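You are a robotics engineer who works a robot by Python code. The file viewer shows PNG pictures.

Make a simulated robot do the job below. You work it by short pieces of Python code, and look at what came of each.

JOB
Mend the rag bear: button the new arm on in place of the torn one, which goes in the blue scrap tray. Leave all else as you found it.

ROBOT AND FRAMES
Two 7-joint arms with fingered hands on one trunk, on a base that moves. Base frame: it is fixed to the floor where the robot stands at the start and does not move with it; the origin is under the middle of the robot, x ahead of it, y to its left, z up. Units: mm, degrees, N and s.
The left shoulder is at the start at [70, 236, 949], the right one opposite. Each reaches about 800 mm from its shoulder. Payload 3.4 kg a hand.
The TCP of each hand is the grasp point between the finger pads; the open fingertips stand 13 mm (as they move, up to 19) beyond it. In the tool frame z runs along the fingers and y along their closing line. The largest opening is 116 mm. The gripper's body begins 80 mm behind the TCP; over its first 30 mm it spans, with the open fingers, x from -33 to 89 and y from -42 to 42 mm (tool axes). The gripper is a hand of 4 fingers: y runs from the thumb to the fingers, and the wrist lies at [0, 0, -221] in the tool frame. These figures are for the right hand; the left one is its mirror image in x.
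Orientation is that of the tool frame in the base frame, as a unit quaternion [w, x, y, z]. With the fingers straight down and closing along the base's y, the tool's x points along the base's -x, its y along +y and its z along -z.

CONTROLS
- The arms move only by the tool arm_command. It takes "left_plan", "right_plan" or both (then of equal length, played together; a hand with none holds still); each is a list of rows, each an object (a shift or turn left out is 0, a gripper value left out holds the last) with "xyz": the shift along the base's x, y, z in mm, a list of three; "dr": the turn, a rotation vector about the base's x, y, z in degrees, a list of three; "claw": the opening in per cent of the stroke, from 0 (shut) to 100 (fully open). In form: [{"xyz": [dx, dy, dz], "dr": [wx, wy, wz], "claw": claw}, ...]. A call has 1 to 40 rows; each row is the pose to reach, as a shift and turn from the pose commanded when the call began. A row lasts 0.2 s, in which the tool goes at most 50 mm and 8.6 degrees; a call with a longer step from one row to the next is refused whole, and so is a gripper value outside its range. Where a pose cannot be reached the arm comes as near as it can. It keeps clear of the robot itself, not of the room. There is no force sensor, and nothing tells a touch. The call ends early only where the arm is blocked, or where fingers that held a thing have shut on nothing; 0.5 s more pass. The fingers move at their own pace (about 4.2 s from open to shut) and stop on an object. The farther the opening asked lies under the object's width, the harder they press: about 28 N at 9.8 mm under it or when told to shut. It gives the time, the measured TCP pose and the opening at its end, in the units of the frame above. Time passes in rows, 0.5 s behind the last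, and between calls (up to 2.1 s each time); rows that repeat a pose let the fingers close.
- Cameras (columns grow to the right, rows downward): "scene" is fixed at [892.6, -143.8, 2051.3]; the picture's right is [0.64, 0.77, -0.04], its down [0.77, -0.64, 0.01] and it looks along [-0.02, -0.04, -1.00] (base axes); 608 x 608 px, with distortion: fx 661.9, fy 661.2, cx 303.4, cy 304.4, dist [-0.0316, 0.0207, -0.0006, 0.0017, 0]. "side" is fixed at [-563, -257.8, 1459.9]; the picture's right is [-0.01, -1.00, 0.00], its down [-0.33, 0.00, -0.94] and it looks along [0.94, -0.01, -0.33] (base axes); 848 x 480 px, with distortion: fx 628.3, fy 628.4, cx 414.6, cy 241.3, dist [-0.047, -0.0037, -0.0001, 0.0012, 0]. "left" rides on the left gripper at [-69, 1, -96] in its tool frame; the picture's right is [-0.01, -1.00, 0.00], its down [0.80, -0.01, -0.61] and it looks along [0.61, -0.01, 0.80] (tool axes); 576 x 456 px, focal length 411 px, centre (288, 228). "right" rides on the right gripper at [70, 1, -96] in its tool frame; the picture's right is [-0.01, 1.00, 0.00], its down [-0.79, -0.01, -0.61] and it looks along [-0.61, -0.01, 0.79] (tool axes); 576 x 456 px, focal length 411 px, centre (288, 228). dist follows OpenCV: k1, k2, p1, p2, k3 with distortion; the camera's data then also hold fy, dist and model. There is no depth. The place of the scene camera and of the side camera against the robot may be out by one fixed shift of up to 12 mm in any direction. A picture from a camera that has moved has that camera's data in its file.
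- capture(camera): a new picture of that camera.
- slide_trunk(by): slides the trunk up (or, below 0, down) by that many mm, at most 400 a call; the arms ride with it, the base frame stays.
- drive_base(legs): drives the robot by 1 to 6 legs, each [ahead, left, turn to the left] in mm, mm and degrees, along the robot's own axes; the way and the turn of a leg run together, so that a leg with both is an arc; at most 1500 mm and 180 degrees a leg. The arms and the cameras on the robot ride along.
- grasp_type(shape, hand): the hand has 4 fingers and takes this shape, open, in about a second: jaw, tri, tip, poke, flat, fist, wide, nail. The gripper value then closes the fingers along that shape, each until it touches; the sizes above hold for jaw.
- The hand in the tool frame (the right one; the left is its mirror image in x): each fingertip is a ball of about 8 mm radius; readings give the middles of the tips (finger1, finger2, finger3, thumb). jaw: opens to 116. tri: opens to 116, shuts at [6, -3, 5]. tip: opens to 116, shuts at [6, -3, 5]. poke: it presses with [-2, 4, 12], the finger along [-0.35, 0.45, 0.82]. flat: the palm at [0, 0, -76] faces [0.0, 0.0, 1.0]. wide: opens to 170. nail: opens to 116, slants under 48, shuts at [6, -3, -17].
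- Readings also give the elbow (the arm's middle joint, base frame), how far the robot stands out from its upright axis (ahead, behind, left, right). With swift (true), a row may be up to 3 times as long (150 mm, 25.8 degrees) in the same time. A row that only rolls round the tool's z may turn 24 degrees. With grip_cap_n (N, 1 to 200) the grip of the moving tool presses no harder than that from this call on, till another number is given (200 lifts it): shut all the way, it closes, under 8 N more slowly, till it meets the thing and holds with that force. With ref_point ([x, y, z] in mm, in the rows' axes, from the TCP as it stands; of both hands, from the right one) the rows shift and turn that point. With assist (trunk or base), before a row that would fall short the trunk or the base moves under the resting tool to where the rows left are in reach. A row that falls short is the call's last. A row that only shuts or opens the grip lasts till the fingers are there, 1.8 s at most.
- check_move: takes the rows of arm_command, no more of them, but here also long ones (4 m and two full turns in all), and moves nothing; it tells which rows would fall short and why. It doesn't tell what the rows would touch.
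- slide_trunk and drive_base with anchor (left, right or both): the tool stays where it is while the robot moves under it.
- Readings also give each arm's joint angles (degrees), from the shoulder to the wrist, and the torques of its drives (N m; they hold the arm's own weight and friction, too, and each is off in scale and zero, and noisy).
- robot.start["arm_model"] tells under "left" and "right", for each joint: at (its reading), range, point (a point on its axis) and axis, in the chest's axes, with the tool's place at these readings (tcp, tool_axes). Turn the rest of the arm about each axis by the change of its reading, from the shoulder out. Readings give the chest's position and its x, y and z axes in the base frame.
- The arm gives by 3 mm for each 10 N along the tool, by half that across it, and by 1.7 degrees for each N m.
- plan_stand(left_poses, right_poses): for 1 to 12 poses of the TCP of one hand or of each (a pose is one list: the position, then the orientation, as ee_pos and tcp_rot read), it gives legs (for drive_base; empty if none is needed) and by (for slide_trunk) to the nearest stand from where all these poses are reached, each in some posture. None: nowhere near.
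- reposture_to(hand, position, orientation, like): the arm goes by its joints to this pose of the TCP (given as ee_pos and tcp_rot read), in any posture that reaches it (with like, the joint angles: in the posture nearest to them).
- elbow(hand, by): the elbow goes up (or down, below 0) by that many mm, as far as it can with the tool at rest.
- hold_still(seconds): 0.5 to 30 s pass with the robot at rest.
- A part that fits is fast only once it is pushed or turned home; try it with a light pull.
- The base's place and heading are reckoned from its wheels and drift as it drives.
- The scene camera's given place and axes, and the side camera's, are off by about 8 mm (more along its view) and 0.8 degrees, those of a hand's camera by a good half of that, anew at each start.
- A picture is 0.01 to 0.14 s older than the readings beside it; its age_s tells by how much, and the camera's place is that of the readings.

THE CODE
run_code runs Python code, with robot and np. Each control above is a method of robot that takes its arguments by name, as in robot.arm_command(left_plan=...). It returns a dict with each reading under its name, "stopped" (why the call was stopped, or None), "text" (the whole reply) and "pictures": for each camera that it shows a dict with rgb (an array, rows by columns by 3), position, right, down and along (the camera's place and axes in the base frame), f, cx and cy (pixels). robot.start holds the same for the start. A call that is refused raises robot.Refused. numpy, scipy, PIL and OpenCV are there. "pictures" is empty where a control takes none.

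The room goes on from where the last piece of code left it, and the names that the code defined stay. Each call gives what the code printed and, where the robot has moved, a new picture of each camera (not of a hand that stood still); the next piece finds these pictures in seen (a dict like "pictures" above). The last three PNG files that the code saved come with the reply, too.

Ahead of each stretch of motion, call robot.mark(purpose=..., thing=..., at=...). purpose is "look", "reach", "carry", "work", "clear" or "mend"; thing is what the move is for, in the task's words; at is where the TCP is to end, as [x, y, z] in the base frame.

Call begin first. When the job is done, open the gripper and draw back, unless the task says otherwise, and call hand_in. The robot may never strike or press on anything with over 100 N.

Request:
begin()

```text
The code runs in /workdir/runs/start0.
t: 0.0
left_ee_pos: [513.7, 273.8, 1007.2]
left_tcp_rot: [-0.001, 0.0, 1.0, 0.0]
left_grip_width: 115.7
left_shape: jaw
left_fingertips: [[-19.5, 65.5, 5.6], [19.5, 66.4, 5.5], [19.3, -65.9, 4.8], [-19.2, -66.2, 4.3]]
left_joint angles: [128.0, 36.4, -100.0, 62.1, -68.4, 115.2, -62.1]
left_joint torques: [10.52, -1.71, 3.38, -3.11, -0.02, 0.14, 0.03]
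left_elbow: [261.8, 375.0, 1086.7]
right_ee_pos: [488.6, -218.5, 1056.1]
right_tcp_rot: [-0.001, 0.0, 1.0, 0.0]
right_grip_width: 115.8
right_shape: jaw
right_fingertips: [[19.1, 66.2, 4.9], [-18.7, 65.5, 5.0], [-18.9, -65.3, 4.8], [19.1, -66.1, 5.7]]
right_joint angles: [139.0, 27.3, -110.9, 58.5, -54.6, 115.2, 121.2]
right_joint torques: [10.81, 0.02, 4.95, -3.29, -0.11, -0.12, 0.11]
right_elbow: [244.8, -336.4, 1134.7]
trunk travel left (down, up): [-456.0, 484.0]
robot x, y, heading: [0.0, -3.0, -0.2]
stands out: [610.0, 263.0, 442.0, 410.0]
chest position: [2.3, -1.5, 949.3]
chest axes: [[1.0, 0.0, -0.003], [0.0, 1.0, -0.0002], [0.003, 0.0002, 1.0]]
at 0 s; pictures: scene, right, left, side
```

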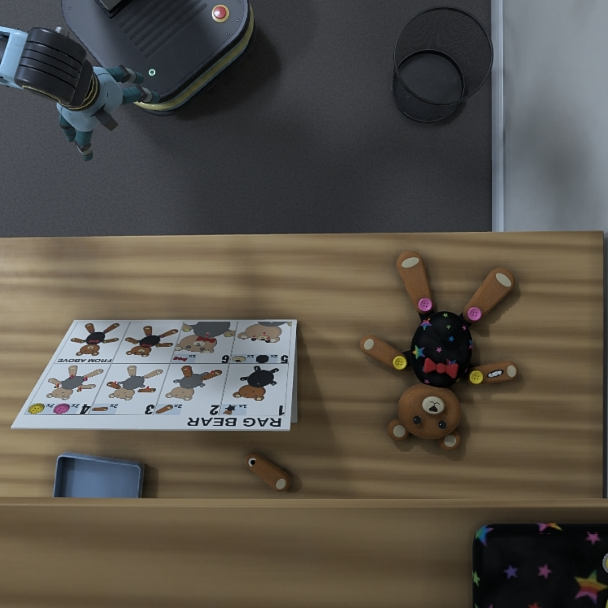

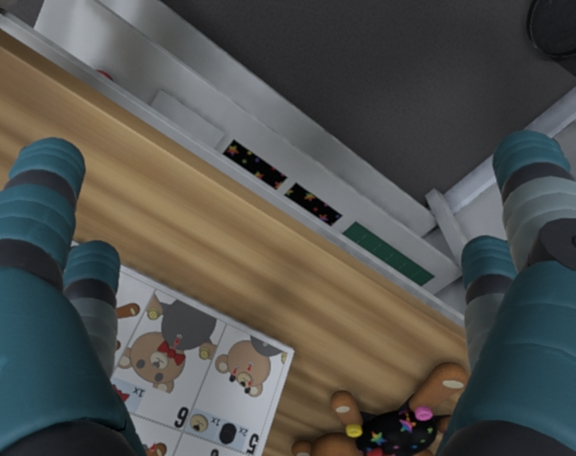

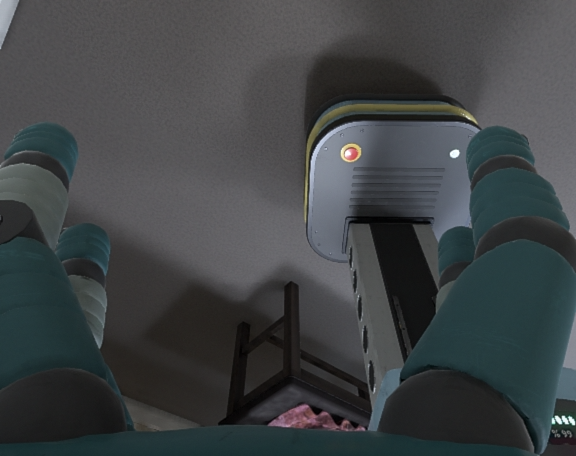

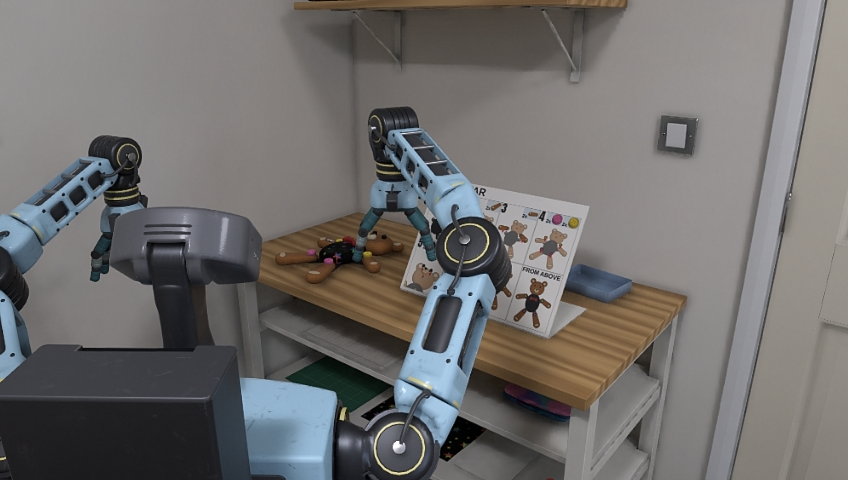

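```python
import numpy as np, cv2
from PIL import Image
print(robot.start.keys())
for k,v in robot.start['pictures'].items():
    print(k, {a:(b if a!='rgb' else b.shape) for a,b in v.items()})
print(robot.start['arm_model'])
def crop(p, box, s, name, rot=0):
    im=Image.fromarray(p['rgb'] if isinstance(p,dict) else p).crop(box)
    im=im.resize((int(im.width*s),int(im.height*s)),Image.LANCZOS)
    if rot: im=im.rotate(rot,expand=True)
    im.save(name)
P0=robot.start['pictures']
crop(P0['scene'],(340,235,540,465),5,'a.png')
crop(P0['scene'],(0,305,310,505),4,'b.png',180)
crop(P0['side'],(260,170,660,360),3.5,'c.png')
```

```text
dict_keys(['stopped', 'text', 't', 'left_ee_pos', 'left_tcp_rot', 'left_grip_width', 'left_shape', 'left_fingertips', 'left_joint angles', 'left_joint torques', 'left_elbow', 'right_ee_pos', 'right_tcp_rot', 'right_grip_width', 'right_shape', 'right_fingertips', 'right_joint angles', 'right_joint torques', 'right_elbow', 'trunk travel left (down, up)', 'robot x, y, heading', 'stands out', 'chest position', 'chest axes', 'pictures', 'arm_model'])
scene {'position': array([ 892.6, -143.8, 2051.3]), 'right': array([ 0.6356,  0.771 , -0.0411]), 'down': array([ 0.7717, -0.6359,  0.0052]), 'along': array([-0.0222, -0.035 , -0.9991]), 'f': 661.9, 'cx': 303.4, 'cy': 304.4, 'fy': 661.2, 'dist': array([-0.0316,  0.0207, -0.0006,  0.0017,  0.    ]), 'model': 'radial', 'age_s': 0.116, 'rgb': (608, 608, 3)}
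right {'position': array([ 421. , -218.8, 1152.7]), 'right': array([1.03e-02, 1.00e+00, 3.00e-04]), 'down': array([ 0.7953, -0.0084,  0.6062]), 'along': array([ 0.6062, -0.006 , -0.7954]), 'f': 411.0, 'cx': 288.0, 'cy': 228.0, 'age_s': 0.106, 'rgb': (456, 576, 3)}
left {'position': array([ 583.9,  272. , 1102.4]), 'right': array([ 7.6e-03, -1.0e+00, -1.0e-04]), 'down': array([-0.7943, -0.0061,  0.6075]), 'along': array([-0.6074, -0.0045, -0.7944]), 'f': 411.0, 'cx': 288.0, 'cy': 228.0, 'age_s': 0.126, 'rgb': (456, 576, 3)}
side {'position': array([-563. , -257.8, 1459.9]), 'right': array([-0.0093, -1.    ,  0.    ]), 'down': array([-0.331 ,  0.0031, -0.9436]), 'along': array([ 0.9436, -0.0087, -0.331 ]), 'f': 628.3, 'cx': 414.6, 'cy': 241.3, 'fy': 628.4, 'dist': array([-0.047 , -0.0037, -0.0001,  0.0012,  0.    ]), 'model': 'radial', 'age_s': 0.126, 'rgb': (480, 848, 3)}
{'left': {'at': [127.96, 36.38, -100.05, 62.09, -68.37, 115.22, -62.12], 'range': [[-66.0, 170.0], [-23.0, 147.0], [-147.0, 147.0], [2.0, 144.0], [-164.0, 164.0], [-115.0, 115.0], [-172.0, 172.0]], 'point': [[67.2, 169.0, 0.3], [67.2, 235.9, 0.3], [119.2, 284.5, 41.1], [256.7, 375.3, 142.7], [342.6, 359.9, 194.1], [507.2, 272.6, 282.9], [507.4, 272.6, 227.9]], 'axis': [[0.0, -1.0, -0.0002], [-0.6175, -0.0002, 0.7866], [-0.6333, -0.593, -0.4973], [0.5266, 0.1406, -0.8384], [-0.7976, 0.423, -0.43], [0.4675, 0.884, 0.0023], [-0.0049, 0.0, 1.0]], 'slides': [False, False, False, False, False, False, False], 'tcp': [508.3, 272.6, 61.4], 'tool_axes': [[-1.0, 0.0, -0.0049], [0.0, 1.0, 0.0], [0.0049, 0.0, -1.0]]}, 'right': {'at': [139.0, 27.25, -110.86, 58.49, -54.55, 115.17, 121.21], 'range': [[-66.0, 170.0], [-23.0, 147.0], [-147.0, 147.0], [2.0, 144.0], [-164.0, 164.0], [-115.0, 115.0], [-172.0, 172.0]], 'point':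 [[67.2, -169.4, 0.3], [67.2, -236.3, 0.2], [114.9, -273.9, 55.4], [241.9, -337.7, 186.8], [322.8, -315.9, 243.6], [482.2, -219.1, 332.2], [482.4, -219.1, 277.2]], 'axis': [[0.0, -1.0, -0.0002], [0.7567, 0.0001, -0.6538], [0.5812, -0.458, 0.6726], [-0.6005, 0.3164, 0.7344], [0.7719, 0.4689, 0.4292], [-0.5182, 0.8553, -0.0024], [0.005, 0.0002, -1.0]], 'slides': [False, False, False, False, False, False, False], 'tcp': [483.3, -219.0, 110.7], 'tool_axes': [[-1.0, 0.0001, -0.005], [0.0001, 1.0, 0.0002], [0.005, 0.0002, -1.0]]}}
at 0 s; pictures: a.png, b.png, c.png
```

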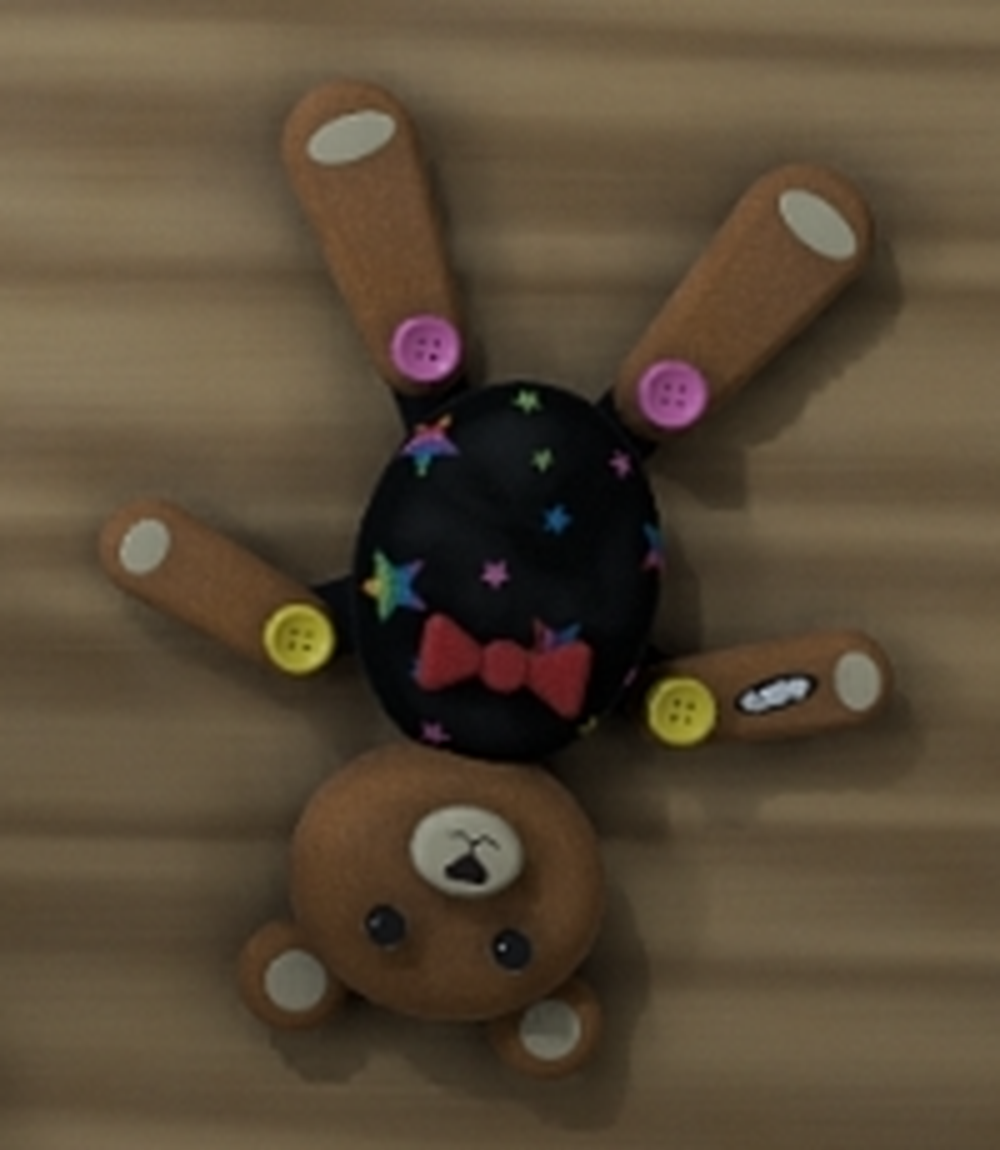

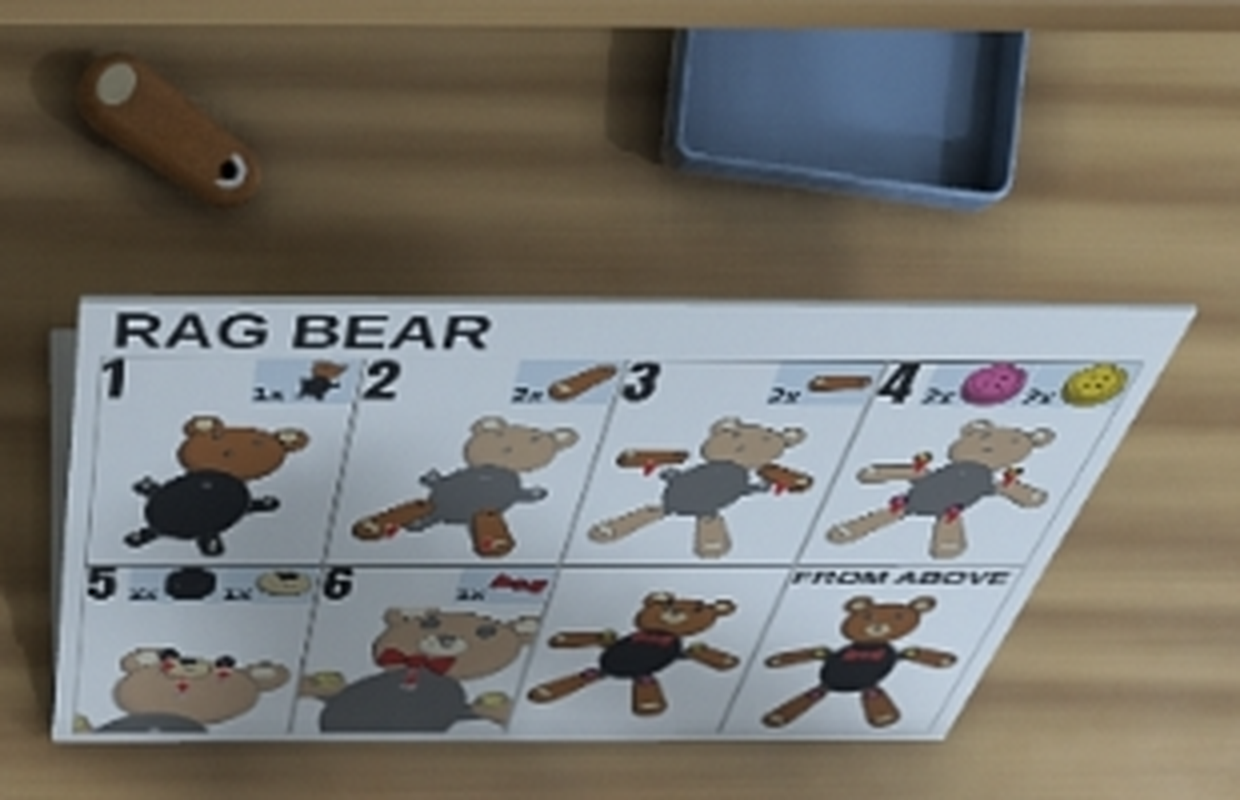

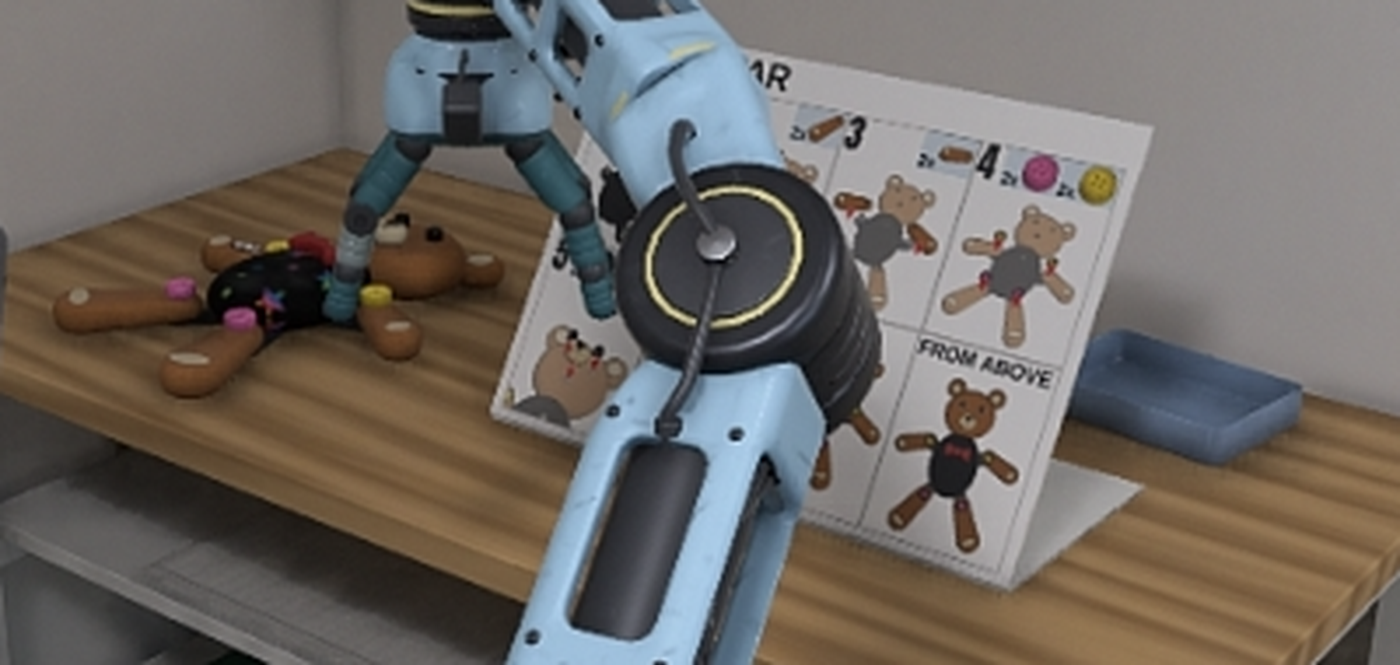

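```python
def ray(p,uv):
    K=np.array([[p['f'],0,p['cx']],[0,p.get('fy',p['f']),p['cy']],[0,0,1.]])
    d=np.array(p.get('dist',np.zeros(5)),float)
    n=cv2.undistortPoints(np.array([[uv]],float),K,d)[0,0]
    v=n[0]*np.array(p['right'])+n[1]*np.array(p['down'])+np.array(p['along'])
    return np.array(p['position'],float), v/np.linalg.norm(v)
def onz(p,uv,z):
    o,v=ray(p,uv); return o+v*(z-o[2])/v[2]
def tri(*obs):
    A=np.zeros((3,3));b=np.zeros(3);R=[]
    for p,uv in obs:
        o,v=ray(p,uv);M=np.eye(3)-np.outer(v,v);A+=M;b+=M@o;R.append((o,M))
    x=np.linalg.solve(A,b)
    return x,[float(np.linalg.norm(M@(x-o))) for o,M in R]
def proj(p,X):
    X=np.atleast_2d(np.array(X,float))-p['position']
    c=np.stack([X@p['right'],X@p['down'],X@p['along']],1)
    K=np.array([[p['f'],0,p['cx']],[0,p.get('fy',p['f']),p['cy']],[0,0,1.]])
    d=np.array(p.get('dist',np.zeros(5)),float)
    return cv2.projectPoints(c,np.zeros(3),np.zeros(3),K,d)[0][:,0]
np.set_printoptions(precision=1,suppress=True)
S,D,R0=P0['scene'],P0['side'],P0['right']
a=lambda x,y:(340+x/5-.5,235+y/5-.5)
c=lambda x,y:(260+x/3.5-.5,170+y/3.5-.5)
b=lambda x,y:(310-x/4-.5,505-y/4-.5)
print('yellow good',tri((S,a(299,638)),(D,c(376,291))), tri((S,a(299,638)),(D,c(376,291)),(R0,(354,432))))
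print('yellow torn',tri((S,a(681,711)),(D,c(277,245))))
print('pink1',tri((S,a(426,349)),(D,c(240,316))),tri((S,a(426,349)),(D,c(240,316)),(R0,(424,415))))
print('pink2',tri((S,a(673,395)),(D,c(180,284))))
print('card top R',tri((S,b(1196,306)),(D,c(1153,127))))
print('card bot R',tri((S,b(945,740)),(D,c(1008,585))))
print('card bot L',tri((S,b(54,740)),(D,c(492,412))), tri((S,b(54,740)),(D,c(492,412)),(R0,(294,350))))
print('tray near R',tri((S,b(1005,197)),(D,c(1222,428))))
for uv in [(0,238),(300,234),(603,231),(606,490)]: print(onz(S,uv,750))
for uv in [(585,400),(687,296),(358,212)]: print(onz(D,uv,750))
crop(P0['side'],(280,0,700,100),3,'a.png')
crop(P0['right'],(280,340,480,456),6,'b.png')
crop(P0['side'],(270,215,420,295),9,'c.png')
```

```text
yellow good (array([1056.3, -130.2,  859.1]), [11.526770147243106, 11.526770147243154]) (array([1056., -128.,  850.]), [9.615775396755714, 16.04440233033442, 10.172443136713559])
yellow torn (array([1162.3,  -41.6,  861.4]), [11.256560753971627, 11.256560753971579])
pink1 (array([1005.2,  -29.3,  858.8]), [11.561062726127636, 11.56106272612758]) (array([1004.6,  -28.3,  850.5]), [11.326497931976931, 14.347234059929308, 8.772763925922142])
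pink2 (array([1073.6,   27.1,  860.4]), [12.126027483600774, 12.12602748360074])
card top R (array([ 733.2, -641.7, 1083.3]), [4.231077172259114, 4.231077172258868])
card bot R (array([ 611.6, -543.6,  833.1]), [4.667661153982959, 4.667661153983064])
card bot L (array([ 878.7, -224.8,  832.1]), [10.011317643648335, 10.011317643648393]) (array([ 877.1, -221.8,  827.1]), [6.8035698172746795, 14.273418250604655, 8.802751855659634])
tray near R (array([ 791.5, -723.1,  853.8]), [7.089252484909183, 7.089252484909468])
[ 369.8 -577.9  750. ]
[ 752.4 -106.4  750. ]
[1123.3  349.4  750. ]
[1517.3   34.9  750. ]
[ 502.9 -606.8  750. ]
[  998.8 -1021.9   750. ]
[1811.5  -56.6  750. ]
at 0 s; pictures: a.png, b.png, c.png
```

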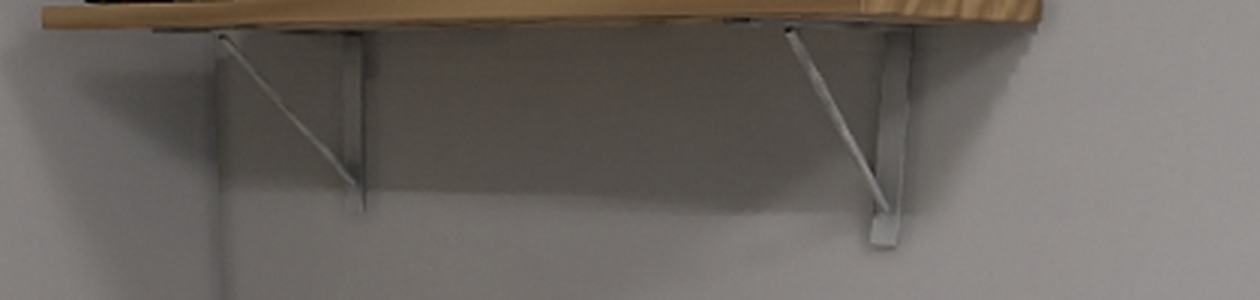

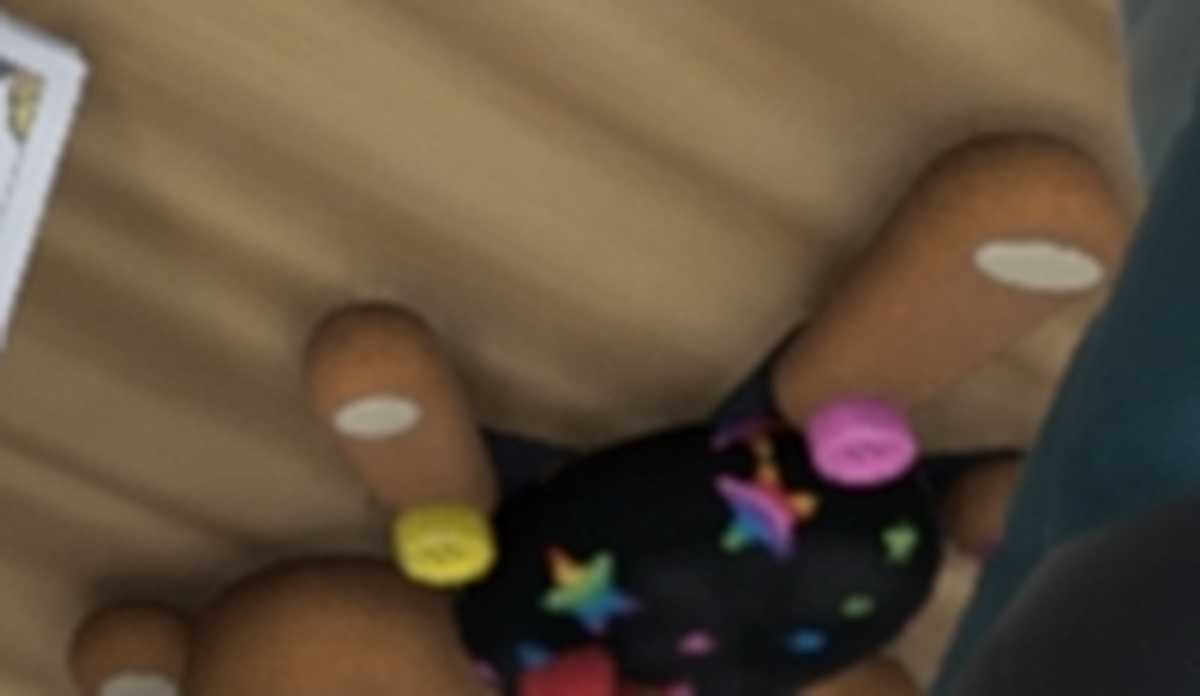

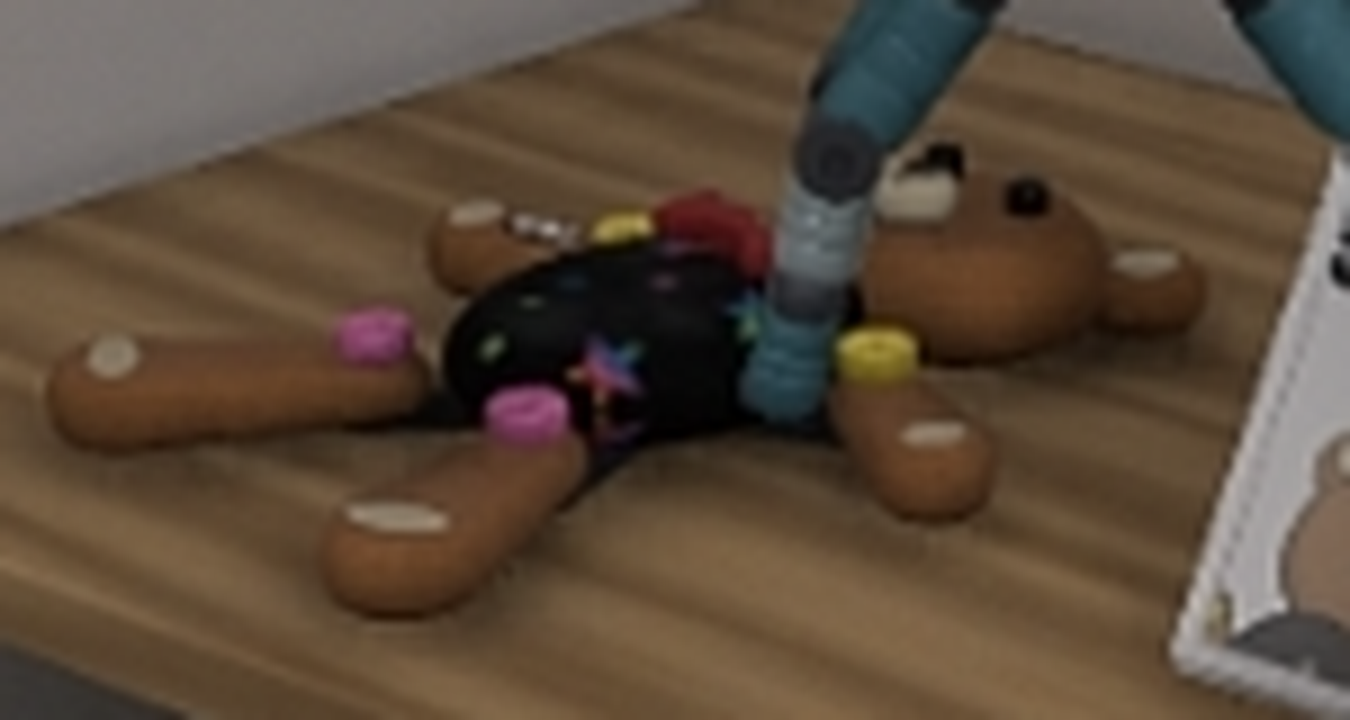

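```python
from scipy.spatial.transform import Rotation as Rot
H=-39.1
RT=Rot.from_euler('z',H,degrees=True).as_matrix()
toT=lambda X: RT.T@np.array(X,float)
toB=lambda X: RT@np.array(X,float)
zt=820
for n,uv,z in [('edge0',(0,238),zt),('edge1',(300,234),zt),('cornerL',(603,231),zt),('leftedge',(606,490),zt),
  ('btn torn',a(681,711),855),('paw torn',a(857,681),850),('tip torn',a(893,678),835),('btn good',a(299,638),855),('paw good',a(144,546),850),('pink1',a(426,349),855),('pink2',a(673,395),855),
  ('body',a(508,570),850),('head',a(448,880),850),('ear',a(548,1028),840),('foot2',a(818,224),855),('foot1',a(351,138),855),
  ('new hole',b(229,171),842),('new paw',b(116,84),848),
  ('tray L',b(682,155),850),('tray R',b(1005,197),850),('card topL',b(82,297),1078),('card topR',b(1196,306),1078),('card botL',b(54,740),zt),('card botR',b(945,740),zt),('card footL',b(50,330),zt),
  ('bin top',(443,56),280),('bin bot',(429,86),0),('wall floor',(493,150),0),('wall floor',(492,10),0)]:
    print(n,toT(onz(S,uv,z)))
for n,uv,z in [('nearR',(585,400),zt),('farR',(687,296),zt),('farL',(358,212),zt),('tray1',c(1222,428),850),('tray2',c(1300,383),850),('tray3',c(1118,330),850),('cardfoot',c(1143,487),zt)]:
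    print(n,toT(onz(D,uv,z)))
# shelf
for z in (1400,1450,1500,1550,1600):
    print(z,toT(onz(S,(0,498),z)),toT(onz(S,(600,498),z)))
for uv in [(294,9),(567,6),(626,7),(575,81),(398,69)]:
    o,v=ray(D,uv);o=toT(o);v=toT(v)
    print(uv,[o+v*(X-o[0])/v[0] for X in (950,1200,1250)])
print(toT(robot.start['left_ee_pos']),toT(robot.start['right_ee_pos']))
```

```text
edge0 [ 658.5 -179.4  820. ]
edge1 [658.1 395.2 820. ]
cornerL [658.5 951.2 820. ]
leftedge [1135.5  955.3  820. ]
btn torn [921.2 710.3 855. ]
paw torn [911.2 774.3 850. ]
tip torn [911.7 791.3 835. ]
btn good [894.4 574.  855. ]
paw good [861.2 518.9 850. ]
pink1 [790.5 620.1 855. ]
pink2 [807.6 708.  855. ]
body [870.5 649.7 850. ]
head [982.7 627.7 850. ]
ear [1038.5  665.1  840. ]
foot2 [746.7 759.9 855. ]
foot1 [714.4 593.7 855. ]
new hole [1078.7  305.1  842. ]
new paw [1117.   357.4  848. ]
tray L [1085.5   95.7  850. ]
tray R [1067.1  -56.9  850. ]
card topL [ 974.   388.6 1078. ]
card topR [ 972.4  -34.  1078. ]
card botL [817.4 386.6 820. ]
card botR [815.2 -37.2 820. ]
card footL [1009.   387.1  820. ]
bin top [133.1 754.2 280. ]
bin bot [122.3 758.5   0. ]
wall floor [322.9 952.3   0. ]
wall floor [-109.   952.9    0. ]
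nearR [ 669.7 -193.3  820. ]
farR [1252.5 -201.8  820. ]
farL [1272.3  935.5  820. ]
tray1 [1089.1  -61.8  850. ]
tray2 [1200.6  -74.7  850. ]
tray3 [1216.6   73.3  850. ]
cardfoot [1028.6  -34.2  820. ]
1400 [ 981.3  114.5 1400. ] [ 977.5  712.2 1400. ]
1450 [ 966.1  140.3 1450. ] [ 962.6  692.1 1450. ]
1500 [ 950.9  166.2 1500. ] [ 947.7  672.1 1500. ]
1550 [ 935.7  192.1 1550. ] [ 932.8  652.1 1550. ]
1600 [ 920.6  217.9 1600. ] [ 917.9  632.1 1600. ]
(294, 9) [array([ 950. ,  846.8, 1495.8]), array([1200. , 1133. , 1503.1]), array([1250. , 1190.3, 1504.6])]
(567, 6) [array([ 950. ,   33.6, 1491.5]), array([1200. ,  153.9, 1498. ]), array([1250. ,  177.9, 1499.3])]
(626, 7) [array([ 950. ,  -87.2, 1489. ]), array([1200. ,    8.3, 1494.9]), array([1250. ,   27.4, 1496.1])]
(575, 81) [array([ 950. ,    4.5, 1346.9]), array([1200. ,  118.7, 1323.9]), array([1250. ,  141.6, 1319.3])]
(398, 69) [array([ 950. ,  473.8, 1349.7]), array([1200. ,  683.9, 1327.2]), array([1250. ,  725.9, 1322.7])]
[ 226.   536.5 1007.2] [ 517.   138.6 1056.1]
at 0 s; pictures: none, as the robot has not moved
```

```python
crop(P0['side'],(220,240,720,480),2.8,'a.png')
crop(P0['right'],(0,0,576,330),2.4,'b.png')
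crop(P0['left'],(240,60,576,456),3,'c.png')
L0=P0['left']
for uv in [(306,215),(330,105),(395,96),(460,103),(349,153),(455,154),(345,218),(315,250)]:
    print(uv,[onz(L0,uv,z) for z in (100,200,300)])
print(tri((L0,(350,153)),(S,(220,14))), tri((L0,(455,154)),(S,(152,72))))
for uv in [(165,112),(210,85),(250,45),(254,20),(70,25)]:
    print(uv,[onz(S,uv,z) for z in (100,200,300)])
# shelves: ray vs plane X=680
def onX(p,uv,X):
    o,v=ray(p,uv);o=toT(o);v=toT(v);return o+v*(X-o[0])/v[0]
for uv in [(150,0),(428,210),(100,8),(420,240),(430,192)]:
    print(uv,onX(R0,uv,675),onX(R0,uv,700))
for uv in [(262,318),(565,455),(262,372)]:
    print(uv,onX(D,uv,675),onX(D,uv,700))
```

```text
(306, 215) [array([-133.1,  212.7,  100. ]), array([-61.5, 218.6, 200. ]), array([ 10. , 224.6, 300. ])]
(330, 105) [array([205.1, 164.3, 100. ]), array([242.9, 175.1, 200. ]), array([280.7, 185.8, 300. ])]
(395, 96) [array([229. ,   5.7, 100. ]), array([264.4,  32.3, 200. ]), array([299.8,  58.8, 300. ])]
(460, 103) [array([ 212.7, -159.1,  100. ]), array([ 249.7, -116.1,  200. ]), array([286.7, -73.1, 300. ])]
(349, 153) [array([ 73.1, 103.9, 100. ]), array([124. , 120.7, 200. ]), array([175. , 137.4, 300. ])]
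(455, 154) [array([  72.3, -182.4,  100. ]), array([ 123.3, -137.1,  200. ]), array([174.4, -91.8, 300. ])]
(345, 218) [array([-143.3,   94.8,  100. ]), array([-70.7, 112.5, 200. ]), array([  1.8, 130.2, 300. ])]
(315, 250) [array([-270.5,  179.2,  100. ]), array([-185.3,  188.5,  200. ]), array([-100. ,  197.7,  300. ])]
(array([101. , 122.9, 211.2]), [26.052477388003005, 26.052477388003034]) (array([ 110. , -125. ,  229.9]), [25.67775255870954, 25.677752558709653])
(165, 112) [array([ 142.7, -166. ,  100. ]), array([ 181.2, -164.9,  200. ]), array([ 219.6, -163.7,  300. ])]
(210, 85) [array([168.2, -11.7, 100. ]), array([205.3, -18.4, 200. ]), array([242.5, -25.2, 300. ])]
(250, 45) [array([153.6, 155.1, 100. ]), array([191.5, 139.7, 200. ]), array([229.4, 124.4, 300. ])]
(254, 20) [array([103.7, 211.5, 100. ]), array([144.1, 193.3, 200. ]), array([184.5, 175. , 300. ])]
(70, 25) [array([-249.1, -220.4,  100. ]), array([-190.6, -216.4,  200. ]), array([-132.1, -212.5,  300. ])]
(150, 0) [675.   -3.7 448.5] [700.  -15.5 364.8]
(428, 210) [675.  653.1 416.8] [700.  719.4 329.3]
(100, 8) [675.  -25.4 599.6] [700.  -39.8 533.9]
(420, 240) [675.  558.5 593.5] [700.  613.5 527. ]
(430, 192) [675.  717.3 280.5] [700.  791.2 176.9]
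(262, 318) [675.  736.8 694.4] [700.  770.8 674.3]
(565, 455) [ 675.  -164.2  682.6] [ 700.  -153.9  662.2]
(262, 372) [675.  760.4 515.8] [700.  795.1 490.9]
at 0 s; pictures: a.png, b.png, c.png
```

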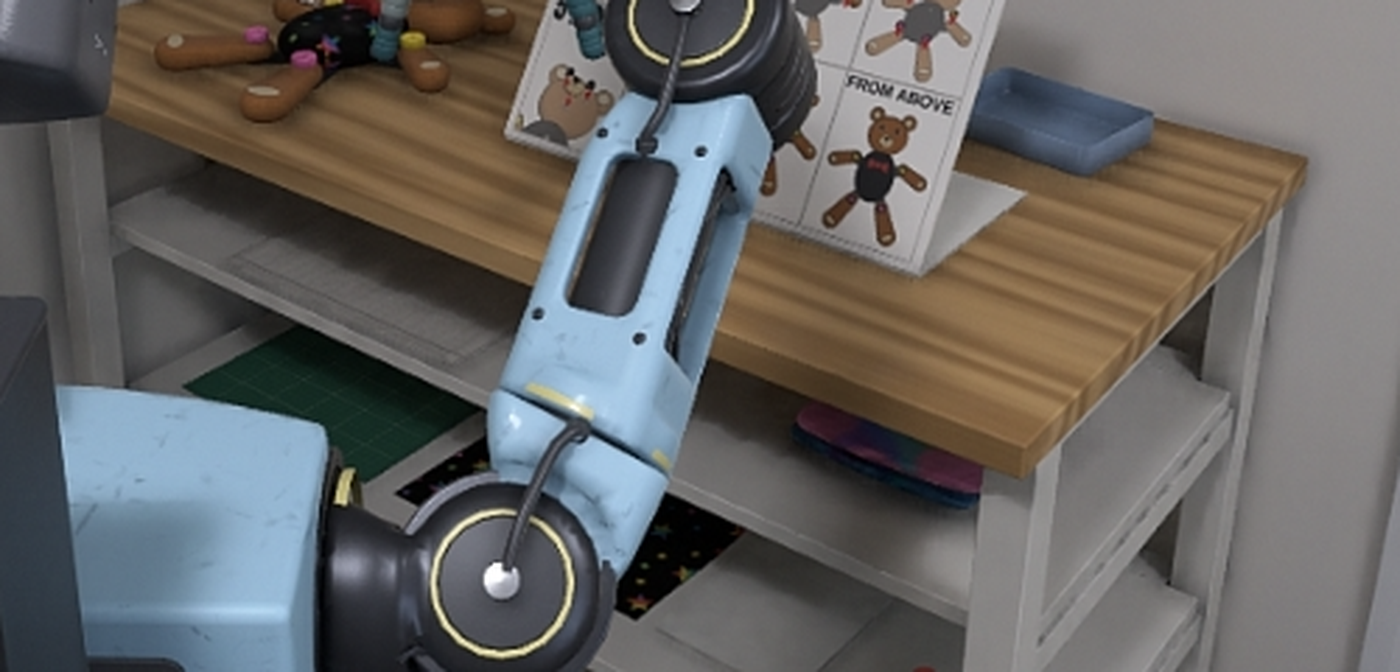

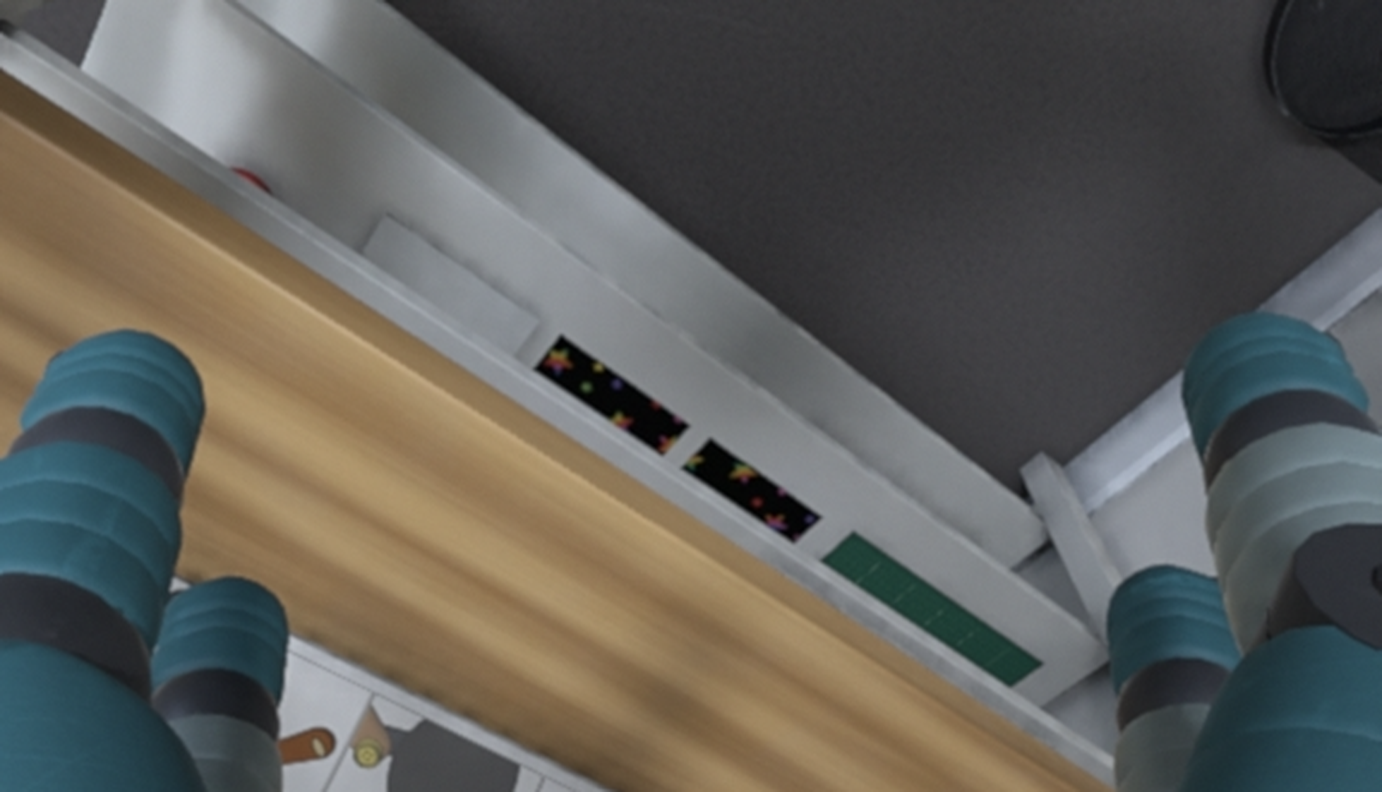

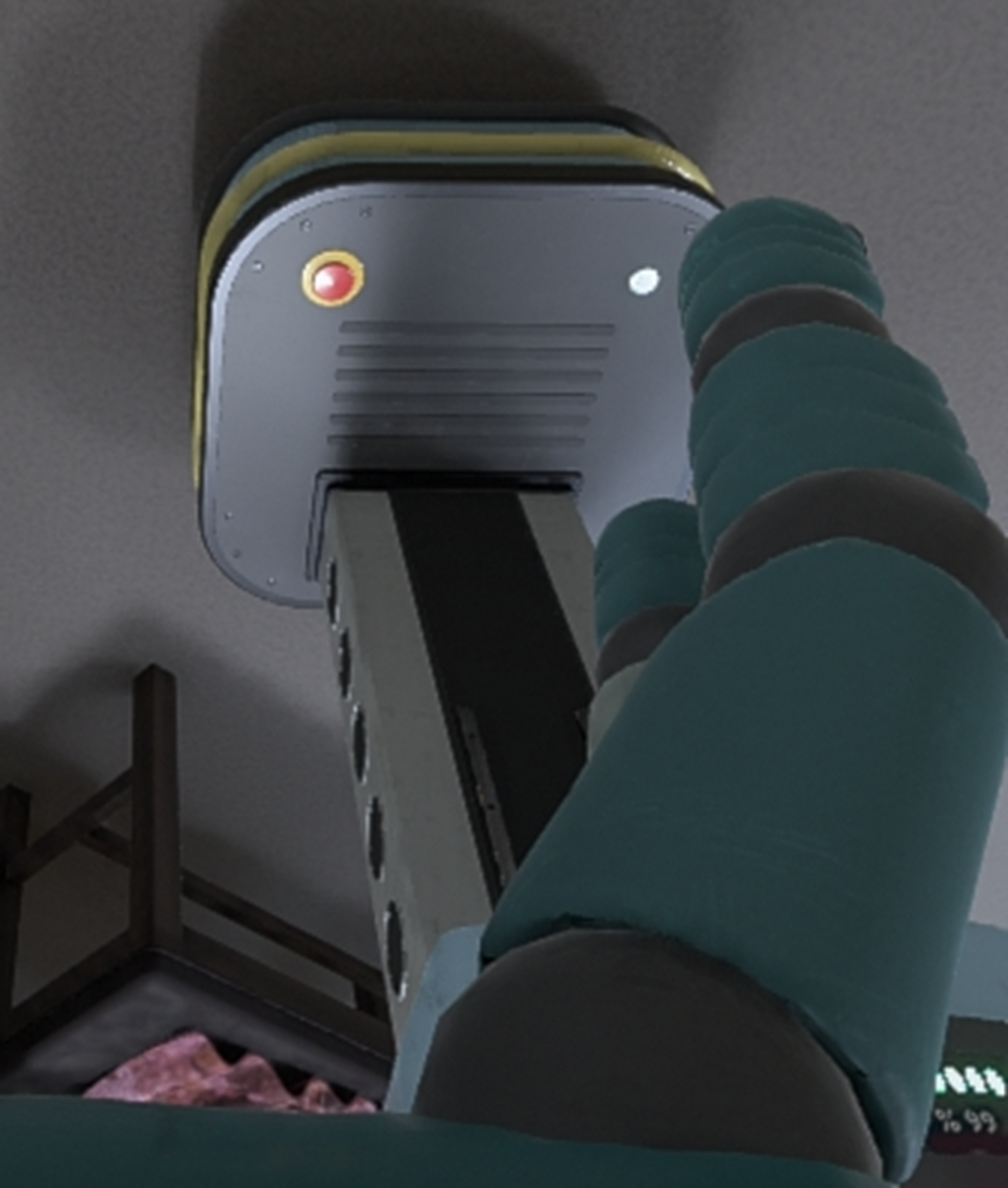

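```python
def Rq(q): return Rot.from_quat([q[1],q[2],q[3],q[0]]).as_matrix()
def qR(R):
    q=Rot.from_matrix(R).as_quat(); return [float(q[3]),float(q[0]),float(q[1]),float(q[2])]
def tips(r,h): return np.array(r[h+'_ee_pos'])+np.array(r[h+'_fingertips'])@Rq(r[h+'_tcp_rot']).T
def view(p,box,s,name,pts=None,uvs=None,grid=0,gain=1.0):
    im=Image.fromarray(p['rgb']).crop(box)
    im=np.array(im.resize((int(im.width*s),int(im.height*s)),Image.BICUBIC))
    if gain!=1: im=(255*(im/255.)**(1/gain)).astype(np.uint8)
    im=np.ascontiguousarray(im)
    U=[]
    if pts is not None: U+=list(proj(p,pts))
    if uvs is not None: U+=list(uvs)
    for u in U:
        cv2.circle(im,(int(round((u[0]+.5-box[0])*s)),int(round((u[1]+.5-box[1])*s))),2,(255,0,0),-1)
    if grid:
        for x in range((box[0]//grid+1)*grid,box[2],grid):
            X=int((x+.5-box[0])*s);cv2.line(im,(X,0),(X,10),(0,255,0),1);cv2.putText(im,str(x),(X-12,22),0,.4,(0,255,0),1)
        for y in range((box[1]//grid+1)*grid,box[3],grid):
            Y=int((y+.5-box[1])*s);cv2.line(im,(0,Y),(10,Y),(0,255,0),1);cv2.putText(im,str(y),(12,Y+4),0,.4,(0,255,0),1)
    if name: Image.fromarray(im).save(name)
    return im
r=robot.start
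view(S,(40,40,180,180),7,'a.png',tips(r,'right'),grid=10,gain=1.5)
view(D,(340,190,460,280),9,'b.png',tips(r,'right'),grid=10,gain=1.5)
view(D,(70,200,170,300),9,'c.png',tips(r,'left'),grid=10,gain=1.5)
print(proj(S,tips(r,'right')),proj(D,tips(r,'right')),proj(D,tips(r,'left')),proj(R0,tips(r,'right')),proj(L0,tips(r,'left')))
```

```text
[[150.6  91.5]
 [165.7 110.6]
 [100.8 165.7]
 [ 85.3 147.3]] [[349.4 266.3]
 [351.7 258.8]
 [423.4 258.4]
 [424.3 266.5]] [[ 96.2 278.8]
 [ 86.  286.9]
 [156.3 286.5]
 [164.  278.2]] [[538.9 140. ]
 [494.4 248. ]
 [ 90.5 252.1]
 [ 46.4 143.4]] [[ 36.5 148.5]
 [ 77.  257.7]
 [482.5 261. ]
 [526.5 155.1]]
at 0 s; pictures: a.png, b.png, c.png
```

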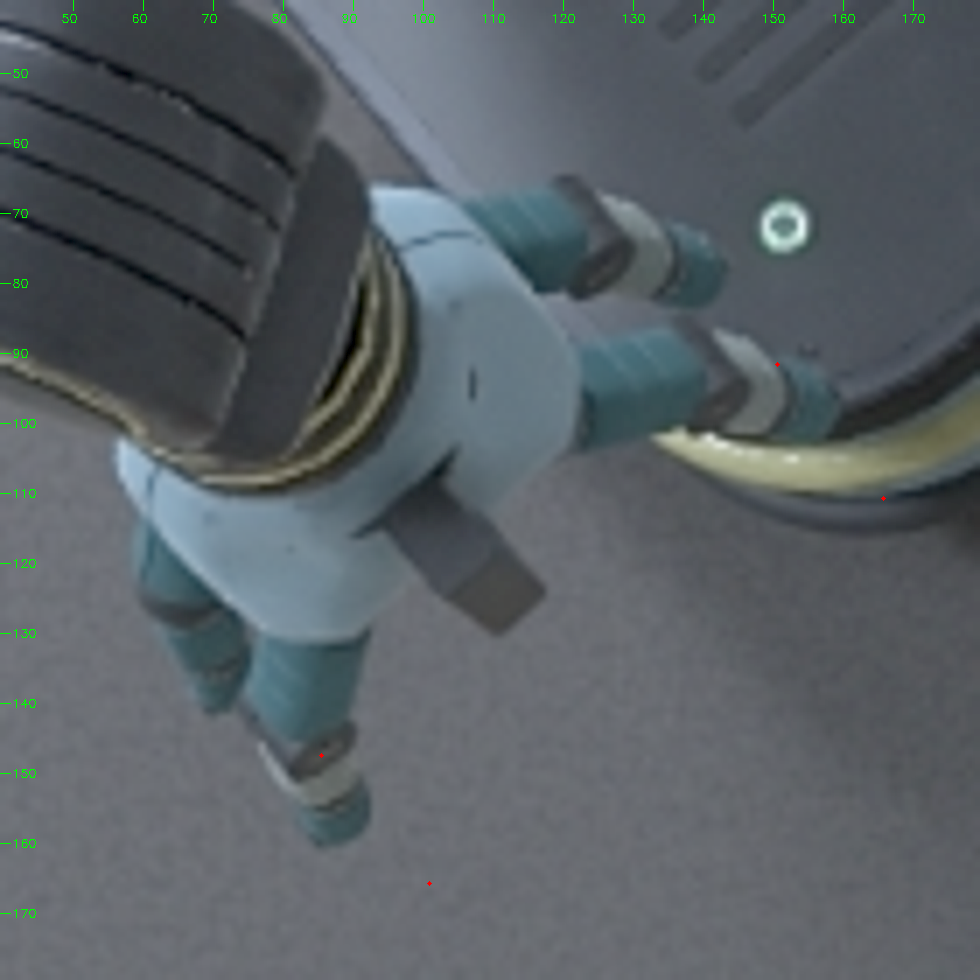

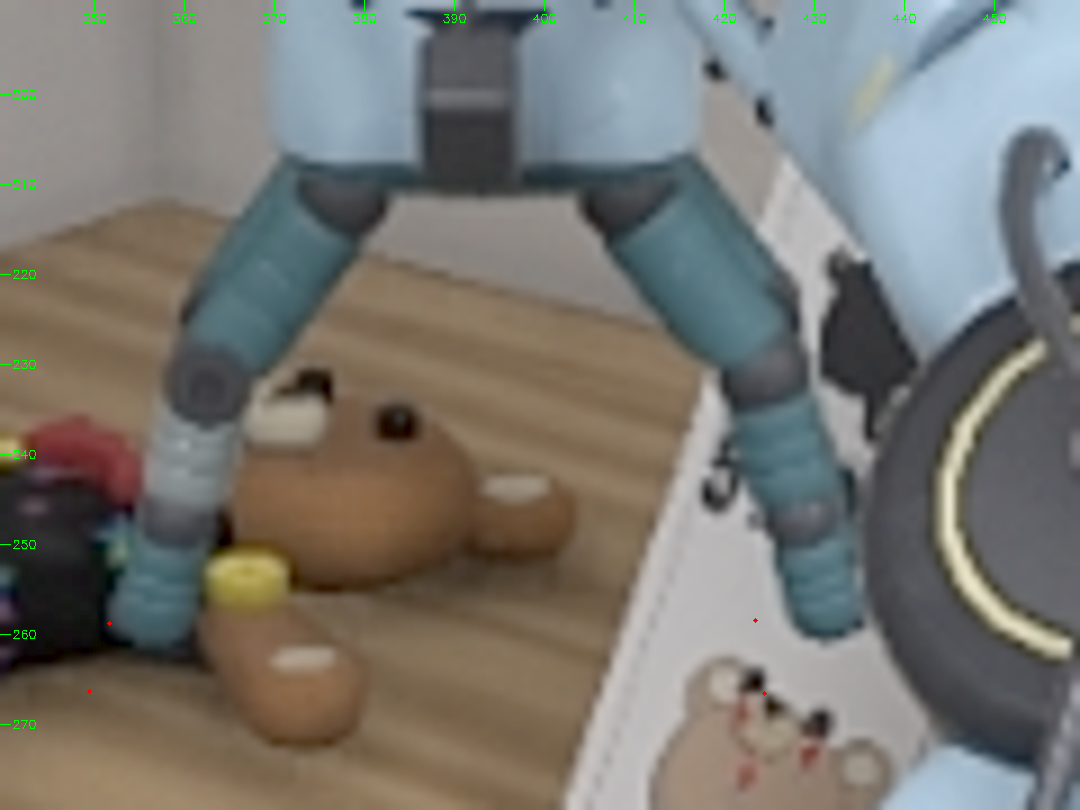

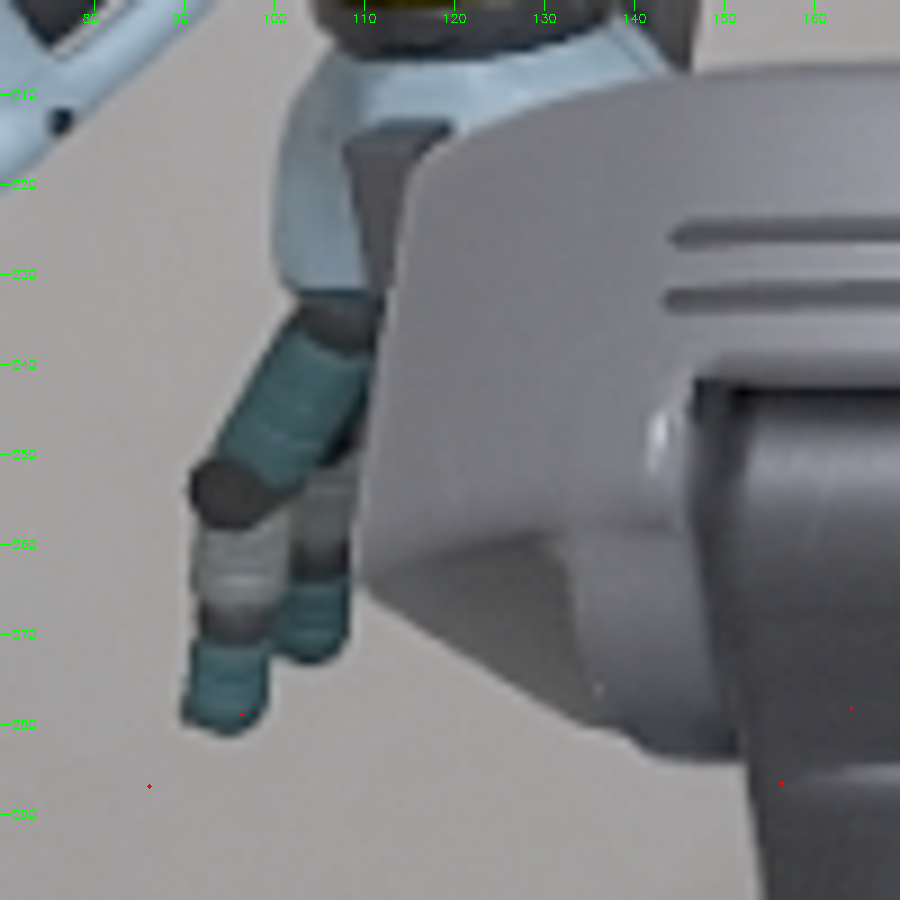

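```python
def tipsheet(p,r,h,name,w=60,s=4):
    U=proj(p,tips(r,h)); ims=[]
    for u in U:
        x0=int(np.clip(u[0]-w,0,576-2*w));y0=int(np.clip(u[1]-w+15,0,456-2*w))
        ims.append(view(p,(x0,y0,x0+2*w,y0+2*w),s,None,uvs=[u],grid=20,gain=1.5))
    Image.fromarray(np.vstack([np.hstack(ims[:2]),np.hstack(ims[2:])])).save(name)
tipsheet(R0,r,'right','a.png');tipsheet(L0,r,'left','b.png')
view(R0,(400,0,576,260),4,'c.png',grid=20,gain=2)
```

```text
at 0 s; pictures: a.png, b.png, c.png
```

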